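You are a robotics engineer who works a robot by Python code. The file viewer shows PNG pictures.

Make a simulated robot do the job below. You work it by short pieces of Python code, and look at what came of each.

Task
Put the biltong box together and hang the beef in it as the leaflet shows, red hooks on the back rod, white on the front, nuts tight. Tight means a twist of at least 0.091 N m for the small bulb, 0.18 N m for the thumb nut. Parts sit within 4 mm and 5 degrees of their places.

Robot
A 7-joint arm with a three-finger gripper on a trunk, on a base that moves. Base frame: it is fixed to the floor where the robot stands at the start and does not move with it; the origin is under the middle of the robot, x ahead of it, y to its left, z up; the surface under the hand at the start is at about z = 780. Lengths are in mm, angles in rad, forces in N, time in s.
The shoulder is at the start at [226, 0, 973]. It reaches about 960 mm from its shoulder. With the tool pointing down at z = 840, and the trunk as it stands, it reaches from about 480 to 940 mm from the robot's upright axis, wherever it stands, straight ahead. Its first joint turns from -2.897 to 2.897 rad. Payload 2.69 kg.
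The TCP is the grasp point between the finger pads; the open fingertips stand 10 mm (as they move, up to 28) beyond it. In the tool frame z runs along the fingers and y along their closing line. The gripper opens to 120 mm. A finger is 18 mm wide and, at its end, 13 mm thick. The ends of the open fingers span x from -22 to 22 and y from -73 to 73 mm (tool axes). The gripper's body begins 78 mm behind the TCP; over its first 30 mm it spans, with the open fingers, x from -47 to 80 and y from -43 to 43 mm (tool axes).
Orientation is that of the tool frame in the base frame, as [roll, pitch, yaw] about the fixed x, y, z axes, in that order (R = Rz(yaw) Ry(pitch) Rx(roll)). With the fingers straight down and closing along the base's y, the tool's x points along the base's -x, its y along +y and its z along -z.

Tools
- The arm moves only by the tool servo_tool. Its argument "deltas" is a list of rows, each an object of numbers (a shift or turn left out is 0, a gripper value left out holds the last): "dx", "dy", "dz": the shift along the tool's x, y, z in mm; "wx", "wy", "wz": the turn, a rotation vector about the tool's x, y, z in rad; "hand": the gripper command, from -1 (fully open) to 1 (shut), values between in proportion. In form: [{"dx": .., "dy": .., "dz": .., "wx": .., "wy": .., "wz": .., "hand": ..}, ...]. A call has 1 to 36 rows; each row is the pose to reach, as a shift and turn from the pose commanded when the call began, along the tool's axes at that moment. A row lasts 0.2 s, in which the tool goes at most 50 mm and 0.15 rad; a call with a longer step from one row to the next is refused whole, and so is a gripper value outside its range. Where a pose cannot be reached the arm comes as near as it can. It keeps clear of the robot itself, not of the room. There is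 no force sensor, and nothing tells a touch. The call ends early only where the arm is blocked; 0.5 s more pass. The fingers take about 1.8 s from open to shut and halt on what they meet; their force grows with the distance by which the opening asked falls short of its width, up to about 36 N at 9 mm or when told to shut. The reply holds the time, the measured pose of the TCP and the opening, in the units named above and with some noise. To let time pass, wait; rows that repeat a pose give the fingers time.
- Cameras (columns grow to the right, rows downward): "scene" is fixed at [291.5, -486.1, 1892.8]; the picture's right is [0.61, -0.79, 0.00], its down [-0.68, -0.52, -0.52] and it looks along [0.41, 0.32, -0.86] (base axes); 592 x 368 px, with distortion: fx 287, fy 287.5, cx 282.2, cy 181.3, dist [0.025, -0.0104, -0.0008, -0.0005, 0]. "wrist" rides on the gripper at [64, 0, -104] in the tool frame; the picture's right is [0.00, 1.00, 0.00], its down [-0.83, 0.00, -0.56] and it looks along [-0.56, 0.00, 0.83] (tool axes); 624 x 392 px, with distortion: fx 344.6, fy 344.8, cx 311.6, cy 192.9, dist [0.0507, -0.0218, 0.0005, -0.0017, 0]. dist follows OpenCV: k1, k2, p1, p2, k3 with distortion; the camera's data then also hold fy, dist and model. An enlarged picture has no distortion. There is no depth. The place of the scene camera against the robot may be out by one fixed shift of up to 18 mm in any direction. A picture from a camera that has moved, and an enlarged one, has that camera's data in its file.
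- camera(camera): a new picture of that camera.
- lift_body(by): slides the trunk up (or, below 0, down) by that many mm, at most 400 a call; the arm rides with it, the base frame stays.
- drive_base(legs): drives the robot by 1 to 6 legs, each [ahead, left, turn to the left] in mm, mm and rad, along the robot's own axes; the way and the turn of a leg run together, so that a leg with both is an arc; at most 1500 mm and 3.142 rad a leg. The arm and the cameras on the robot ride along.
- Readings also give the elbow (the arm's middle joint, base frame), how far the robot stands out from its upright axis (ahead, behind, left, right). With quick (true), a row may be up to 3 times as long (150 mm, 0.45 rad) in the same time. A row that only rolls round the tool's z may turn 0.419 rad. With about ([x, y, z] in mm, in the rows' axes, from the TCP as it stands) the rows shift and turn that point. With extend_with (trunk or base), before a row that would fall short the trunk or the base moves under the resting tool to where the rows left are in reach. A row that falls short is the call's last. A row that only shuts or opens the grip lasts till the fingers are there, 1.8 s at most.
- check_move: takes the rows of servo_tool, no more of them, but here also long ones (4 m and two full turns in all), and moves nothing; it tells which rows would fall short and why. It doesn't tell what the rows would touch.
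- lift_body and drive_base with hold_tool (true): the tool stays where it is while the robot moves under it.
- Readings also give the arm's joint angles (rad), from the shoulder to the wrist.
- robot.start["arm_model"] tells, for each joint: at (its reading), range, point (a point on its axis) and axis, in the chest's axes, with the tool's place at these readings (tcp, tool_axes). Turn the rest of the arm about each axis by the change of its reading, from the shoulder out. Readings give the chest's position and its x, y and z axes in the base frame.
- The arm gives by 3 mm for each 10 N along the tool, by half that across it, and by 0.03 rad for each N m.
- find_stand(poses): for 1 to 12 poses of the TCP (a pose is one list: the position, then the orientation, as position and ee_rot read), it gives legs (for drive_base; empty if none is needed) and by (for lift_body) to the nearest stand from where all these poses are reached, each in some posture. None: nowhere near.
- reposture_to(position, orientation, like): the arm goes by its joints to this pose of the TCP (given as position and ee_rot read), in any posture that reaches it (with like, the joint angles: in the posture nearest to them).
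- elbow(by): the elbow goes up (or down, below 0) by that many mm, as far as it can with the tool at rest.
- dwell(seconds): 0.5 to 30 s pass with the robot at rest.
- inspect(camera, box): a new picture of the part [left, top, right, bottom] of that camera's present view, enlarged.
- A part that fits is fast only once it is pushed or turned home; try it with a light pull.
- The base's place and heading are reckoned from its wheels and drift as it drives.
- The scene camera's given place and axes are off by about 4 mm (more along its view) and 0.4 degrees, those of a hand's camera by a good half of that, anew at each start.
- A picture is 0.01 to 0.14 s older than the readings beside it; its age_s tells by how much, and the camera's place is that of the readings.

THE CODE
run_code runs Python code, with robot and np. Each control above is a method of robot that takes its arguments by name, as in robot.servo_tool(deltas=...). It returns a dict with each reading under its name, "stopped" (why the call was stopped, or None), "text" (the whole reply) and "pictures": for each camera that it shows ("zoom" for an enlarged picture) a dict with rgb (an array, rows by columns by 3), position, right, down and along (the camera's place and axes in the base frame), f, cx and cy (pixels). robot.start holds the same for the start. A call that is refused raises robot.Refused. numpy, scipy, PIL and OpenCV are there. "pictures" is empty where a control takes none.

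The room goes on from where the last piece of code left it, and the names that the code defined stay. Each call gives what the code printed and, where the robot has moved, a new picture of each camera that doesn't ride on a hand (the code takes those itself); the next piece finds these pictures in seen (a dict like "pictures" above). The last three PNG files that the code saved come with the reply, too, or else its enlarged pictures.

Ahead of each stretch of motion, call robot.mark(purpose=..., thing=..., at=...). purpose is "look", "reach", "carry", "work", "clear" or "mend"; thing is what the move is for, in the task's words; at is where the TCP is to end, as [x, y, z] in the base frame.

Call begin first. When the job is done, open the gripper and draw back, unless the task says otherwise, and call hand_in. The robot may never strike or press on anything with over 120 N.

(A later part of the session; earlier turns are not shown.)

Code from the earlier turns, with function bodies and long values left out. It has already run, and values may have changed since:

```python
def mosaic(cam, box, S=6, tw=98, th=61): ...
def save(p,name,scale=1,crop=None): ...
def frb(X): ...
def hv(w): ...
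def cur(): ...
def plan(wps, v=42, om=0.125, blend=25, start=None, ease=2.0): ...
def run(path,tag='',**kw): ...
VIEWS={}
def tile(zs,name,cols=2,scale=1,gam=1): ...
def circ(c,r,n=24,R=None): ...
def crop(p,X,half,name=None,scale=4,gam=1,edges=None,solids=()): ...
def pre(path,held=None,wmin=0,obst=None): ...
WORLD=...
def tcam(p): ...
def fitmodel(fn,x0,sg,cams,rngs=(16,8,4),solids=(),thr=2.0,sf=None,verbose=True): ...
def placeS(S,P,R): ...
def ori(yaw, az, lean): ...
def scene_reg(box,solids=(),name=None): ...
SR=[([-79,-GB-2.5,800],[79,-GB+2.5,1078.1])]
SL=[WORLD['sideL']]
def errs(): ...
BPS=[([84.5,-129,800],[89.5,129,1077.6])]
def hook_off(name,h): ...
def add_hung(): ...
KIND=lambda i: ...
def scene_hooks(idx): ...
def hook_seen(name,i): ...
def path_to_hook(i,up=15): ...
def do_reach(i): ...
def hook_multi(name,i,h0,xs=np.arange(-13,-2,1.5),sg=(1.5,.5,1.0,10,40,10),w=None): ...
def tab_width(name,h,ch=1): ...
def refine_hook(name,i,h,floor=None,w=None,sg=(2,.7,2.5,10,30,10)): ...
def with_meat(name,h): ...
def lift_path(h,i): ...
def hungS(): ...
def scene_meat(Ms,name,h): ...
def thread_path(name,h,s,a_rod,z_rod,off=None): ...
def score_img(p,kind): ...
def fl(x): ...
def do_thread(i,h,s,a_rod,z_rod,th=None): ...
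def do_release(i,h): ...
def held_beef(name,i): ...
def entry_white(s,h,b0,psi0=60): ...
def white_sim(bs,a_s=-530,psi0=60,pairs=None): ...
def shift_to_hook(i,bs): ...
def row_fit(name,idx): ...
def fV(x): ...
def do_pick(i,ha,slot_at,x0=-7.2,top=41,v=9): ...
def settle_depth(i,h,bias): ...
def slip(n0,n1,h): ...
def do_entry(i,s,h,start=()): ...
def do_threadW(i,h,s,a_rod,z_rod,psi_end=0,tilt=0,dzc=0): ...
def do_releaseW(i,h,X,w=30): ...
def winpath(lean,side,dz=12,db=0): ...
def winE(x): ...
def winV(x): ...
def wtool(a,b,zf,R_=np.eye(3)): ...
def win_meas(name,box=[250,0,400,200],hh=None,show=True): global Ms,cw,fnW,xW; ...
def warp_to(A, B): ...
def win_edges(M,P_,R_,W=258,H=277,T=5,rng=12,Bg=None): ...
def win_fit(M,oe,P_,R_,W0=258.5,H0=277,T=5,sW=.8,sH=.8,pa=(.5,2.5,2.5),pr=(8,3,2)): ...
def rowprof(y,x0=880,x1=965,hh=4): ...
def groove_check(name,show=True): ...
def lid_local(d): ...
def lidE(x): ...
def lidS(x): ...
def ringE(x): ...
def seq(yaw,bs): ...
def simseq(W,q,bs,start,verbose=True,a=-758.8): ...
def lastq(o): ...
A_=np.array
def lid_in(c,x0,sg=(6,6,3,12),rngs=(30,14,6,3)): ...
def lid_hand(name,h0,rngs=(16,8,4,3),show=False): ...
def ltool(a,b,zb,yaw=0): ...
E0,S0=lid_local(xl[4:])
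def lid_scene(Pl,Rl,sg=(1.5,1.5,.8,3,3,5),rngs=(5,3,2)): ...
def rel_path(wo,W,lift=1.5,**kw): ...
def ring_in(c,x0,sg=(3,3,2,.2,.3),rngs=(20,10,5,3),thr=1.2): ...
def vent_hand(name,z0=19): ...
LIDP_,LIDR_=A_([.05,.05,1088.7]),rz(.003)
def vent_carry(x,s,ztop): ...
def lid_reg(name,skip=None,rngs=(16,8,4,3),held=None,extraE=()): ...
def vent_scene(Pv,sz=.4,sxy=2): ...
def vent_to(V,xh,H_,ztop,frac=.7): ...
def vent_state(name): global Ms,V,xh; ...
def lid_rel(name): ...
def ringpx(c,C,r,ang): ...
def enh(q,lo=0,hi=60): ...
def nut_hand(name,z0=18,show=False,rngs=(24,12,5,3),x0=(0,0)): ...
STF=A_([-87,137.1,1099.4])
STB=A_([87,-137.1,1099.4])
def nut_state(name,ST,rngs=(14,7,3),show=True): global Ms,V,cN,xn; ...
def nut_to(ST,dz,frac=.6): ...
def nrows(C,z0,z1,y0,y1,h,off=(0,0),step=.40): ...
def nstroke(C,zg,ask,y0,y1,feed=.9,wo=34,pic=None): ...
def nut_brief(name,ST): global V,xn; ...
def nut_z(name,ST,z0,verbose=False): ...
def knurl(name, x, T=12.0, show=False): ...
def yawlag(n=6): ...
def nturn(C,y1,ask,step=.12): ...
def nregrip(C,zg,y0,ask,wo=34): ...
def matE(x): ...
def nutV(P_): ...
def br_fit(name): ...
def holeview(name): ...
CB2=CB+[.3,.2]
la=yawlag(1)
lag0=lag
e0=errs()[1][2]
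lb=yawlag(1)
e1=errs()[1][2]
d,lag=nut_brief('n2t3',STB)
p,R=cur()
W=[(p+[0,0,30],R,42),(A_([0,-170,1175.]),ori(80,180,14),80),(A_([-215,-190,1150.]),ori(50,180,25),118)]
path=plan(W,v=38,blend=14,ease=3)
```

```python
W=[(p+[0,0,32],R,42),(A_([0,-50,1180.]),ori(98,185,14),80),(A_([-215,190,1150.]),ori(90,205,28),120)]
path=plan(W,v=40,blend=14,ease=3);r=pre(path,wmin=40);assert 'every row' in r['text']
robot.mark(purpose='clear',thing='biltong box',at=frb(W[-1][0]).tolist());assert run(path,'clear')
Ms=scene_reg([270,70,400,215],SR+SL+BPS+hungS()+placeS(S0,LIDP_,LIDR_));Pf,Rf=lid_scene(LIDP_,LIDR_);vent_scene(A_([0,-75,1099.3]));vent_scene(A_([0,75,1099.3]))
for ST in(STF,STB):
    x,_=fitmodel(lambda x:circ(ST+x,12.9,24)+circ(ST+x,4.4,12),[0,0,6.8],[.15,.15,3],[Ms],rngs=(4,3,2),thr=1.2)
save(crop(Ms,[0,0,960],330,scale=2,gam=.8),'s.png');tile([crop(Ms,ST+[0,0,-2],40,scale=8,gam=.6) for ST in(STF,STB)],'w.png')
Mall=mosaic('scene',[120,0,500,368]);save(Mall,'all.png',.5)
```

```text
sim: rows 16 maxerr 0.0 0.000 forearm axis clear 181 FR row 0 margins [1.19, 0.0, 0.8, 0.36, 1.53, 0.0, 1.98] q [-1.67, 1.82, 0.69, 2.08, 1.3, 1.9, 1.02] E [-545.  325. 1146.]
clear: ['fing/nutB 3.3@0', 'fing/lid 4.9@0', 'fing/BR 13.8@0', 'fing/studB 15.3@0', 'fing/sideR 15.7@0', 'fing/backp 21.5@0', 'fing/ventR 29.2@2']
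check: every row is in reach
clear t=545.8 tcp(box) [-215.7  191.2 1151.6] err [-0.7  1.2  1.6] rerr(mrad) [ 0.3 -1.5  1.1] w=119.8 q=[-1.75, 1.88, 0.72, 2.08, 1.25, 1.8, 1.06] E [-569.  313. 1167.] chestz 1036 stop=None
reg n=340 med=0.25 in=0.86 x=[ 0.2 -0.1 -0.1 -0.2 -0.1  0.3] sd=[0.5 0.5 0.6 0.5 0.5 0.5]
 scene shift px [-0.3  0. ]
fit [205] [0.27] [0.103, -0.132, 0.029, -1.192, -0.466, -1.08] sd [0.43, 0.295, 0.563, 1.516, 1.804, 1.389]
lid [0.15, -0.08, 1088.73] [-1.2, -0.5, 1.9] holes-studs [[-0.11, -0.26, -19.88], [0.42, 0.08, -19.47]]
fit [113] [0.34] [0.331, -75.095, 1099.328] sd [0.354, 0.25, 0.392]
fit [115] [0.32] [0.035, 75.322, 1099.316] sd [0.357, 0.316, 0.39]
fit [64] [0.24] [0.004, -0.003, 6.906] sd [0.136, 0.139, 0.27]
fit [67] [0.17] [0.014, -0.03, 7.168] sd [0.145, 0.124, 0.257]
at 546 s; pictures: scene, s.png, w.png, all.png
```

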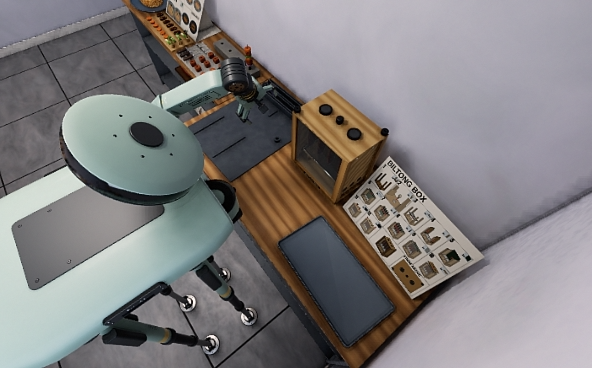

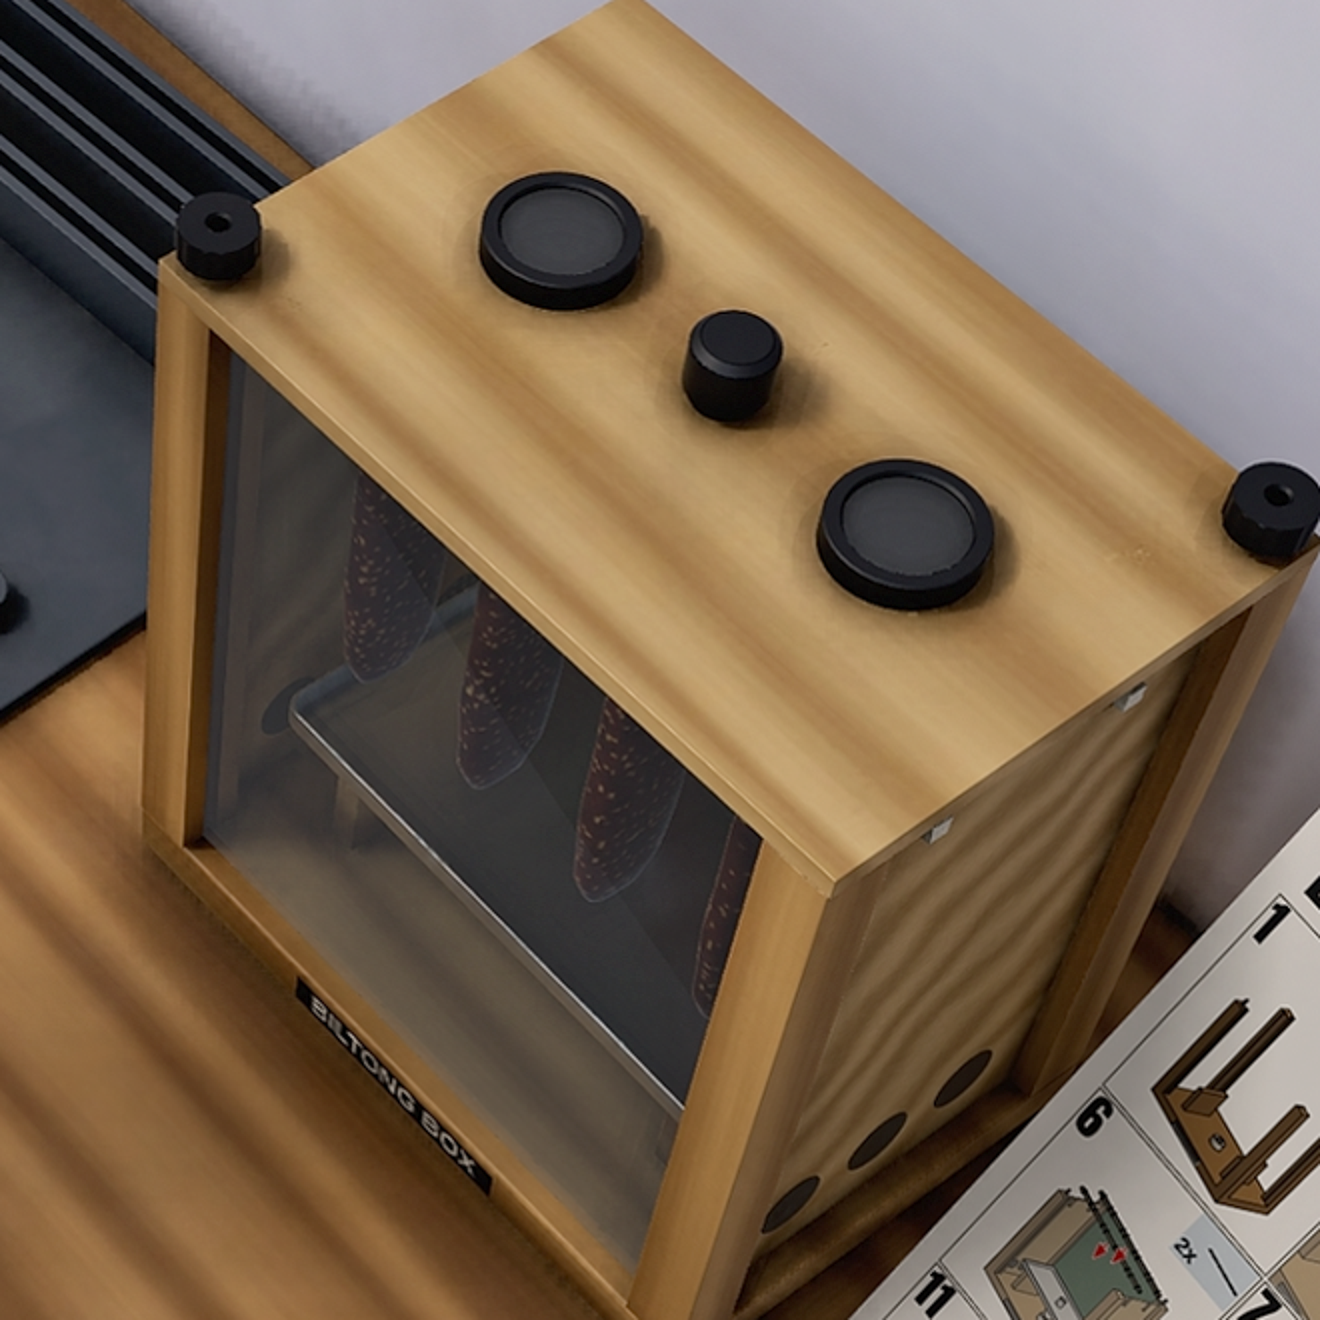

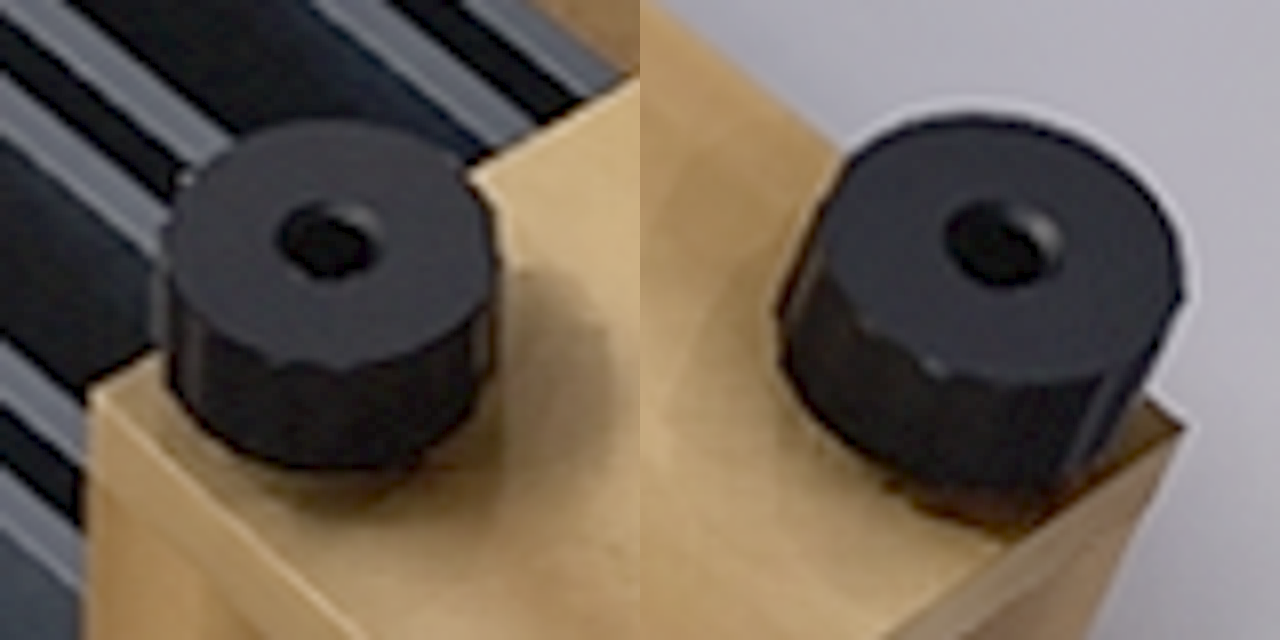

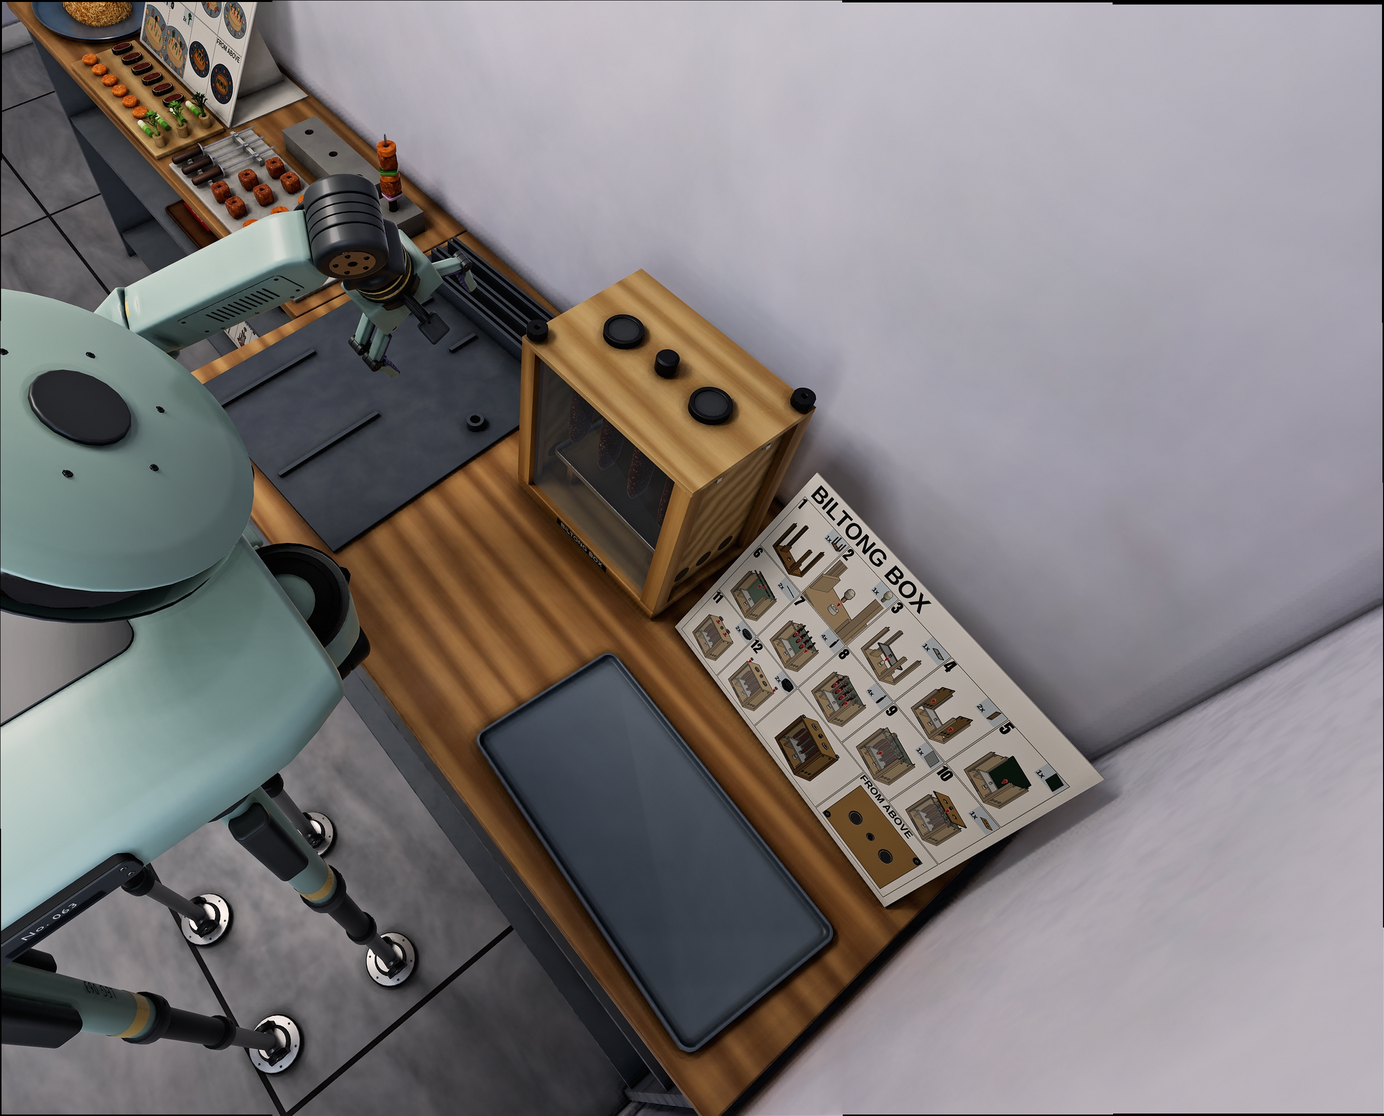

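Request:
hand_in()

```text
Handed in.
```

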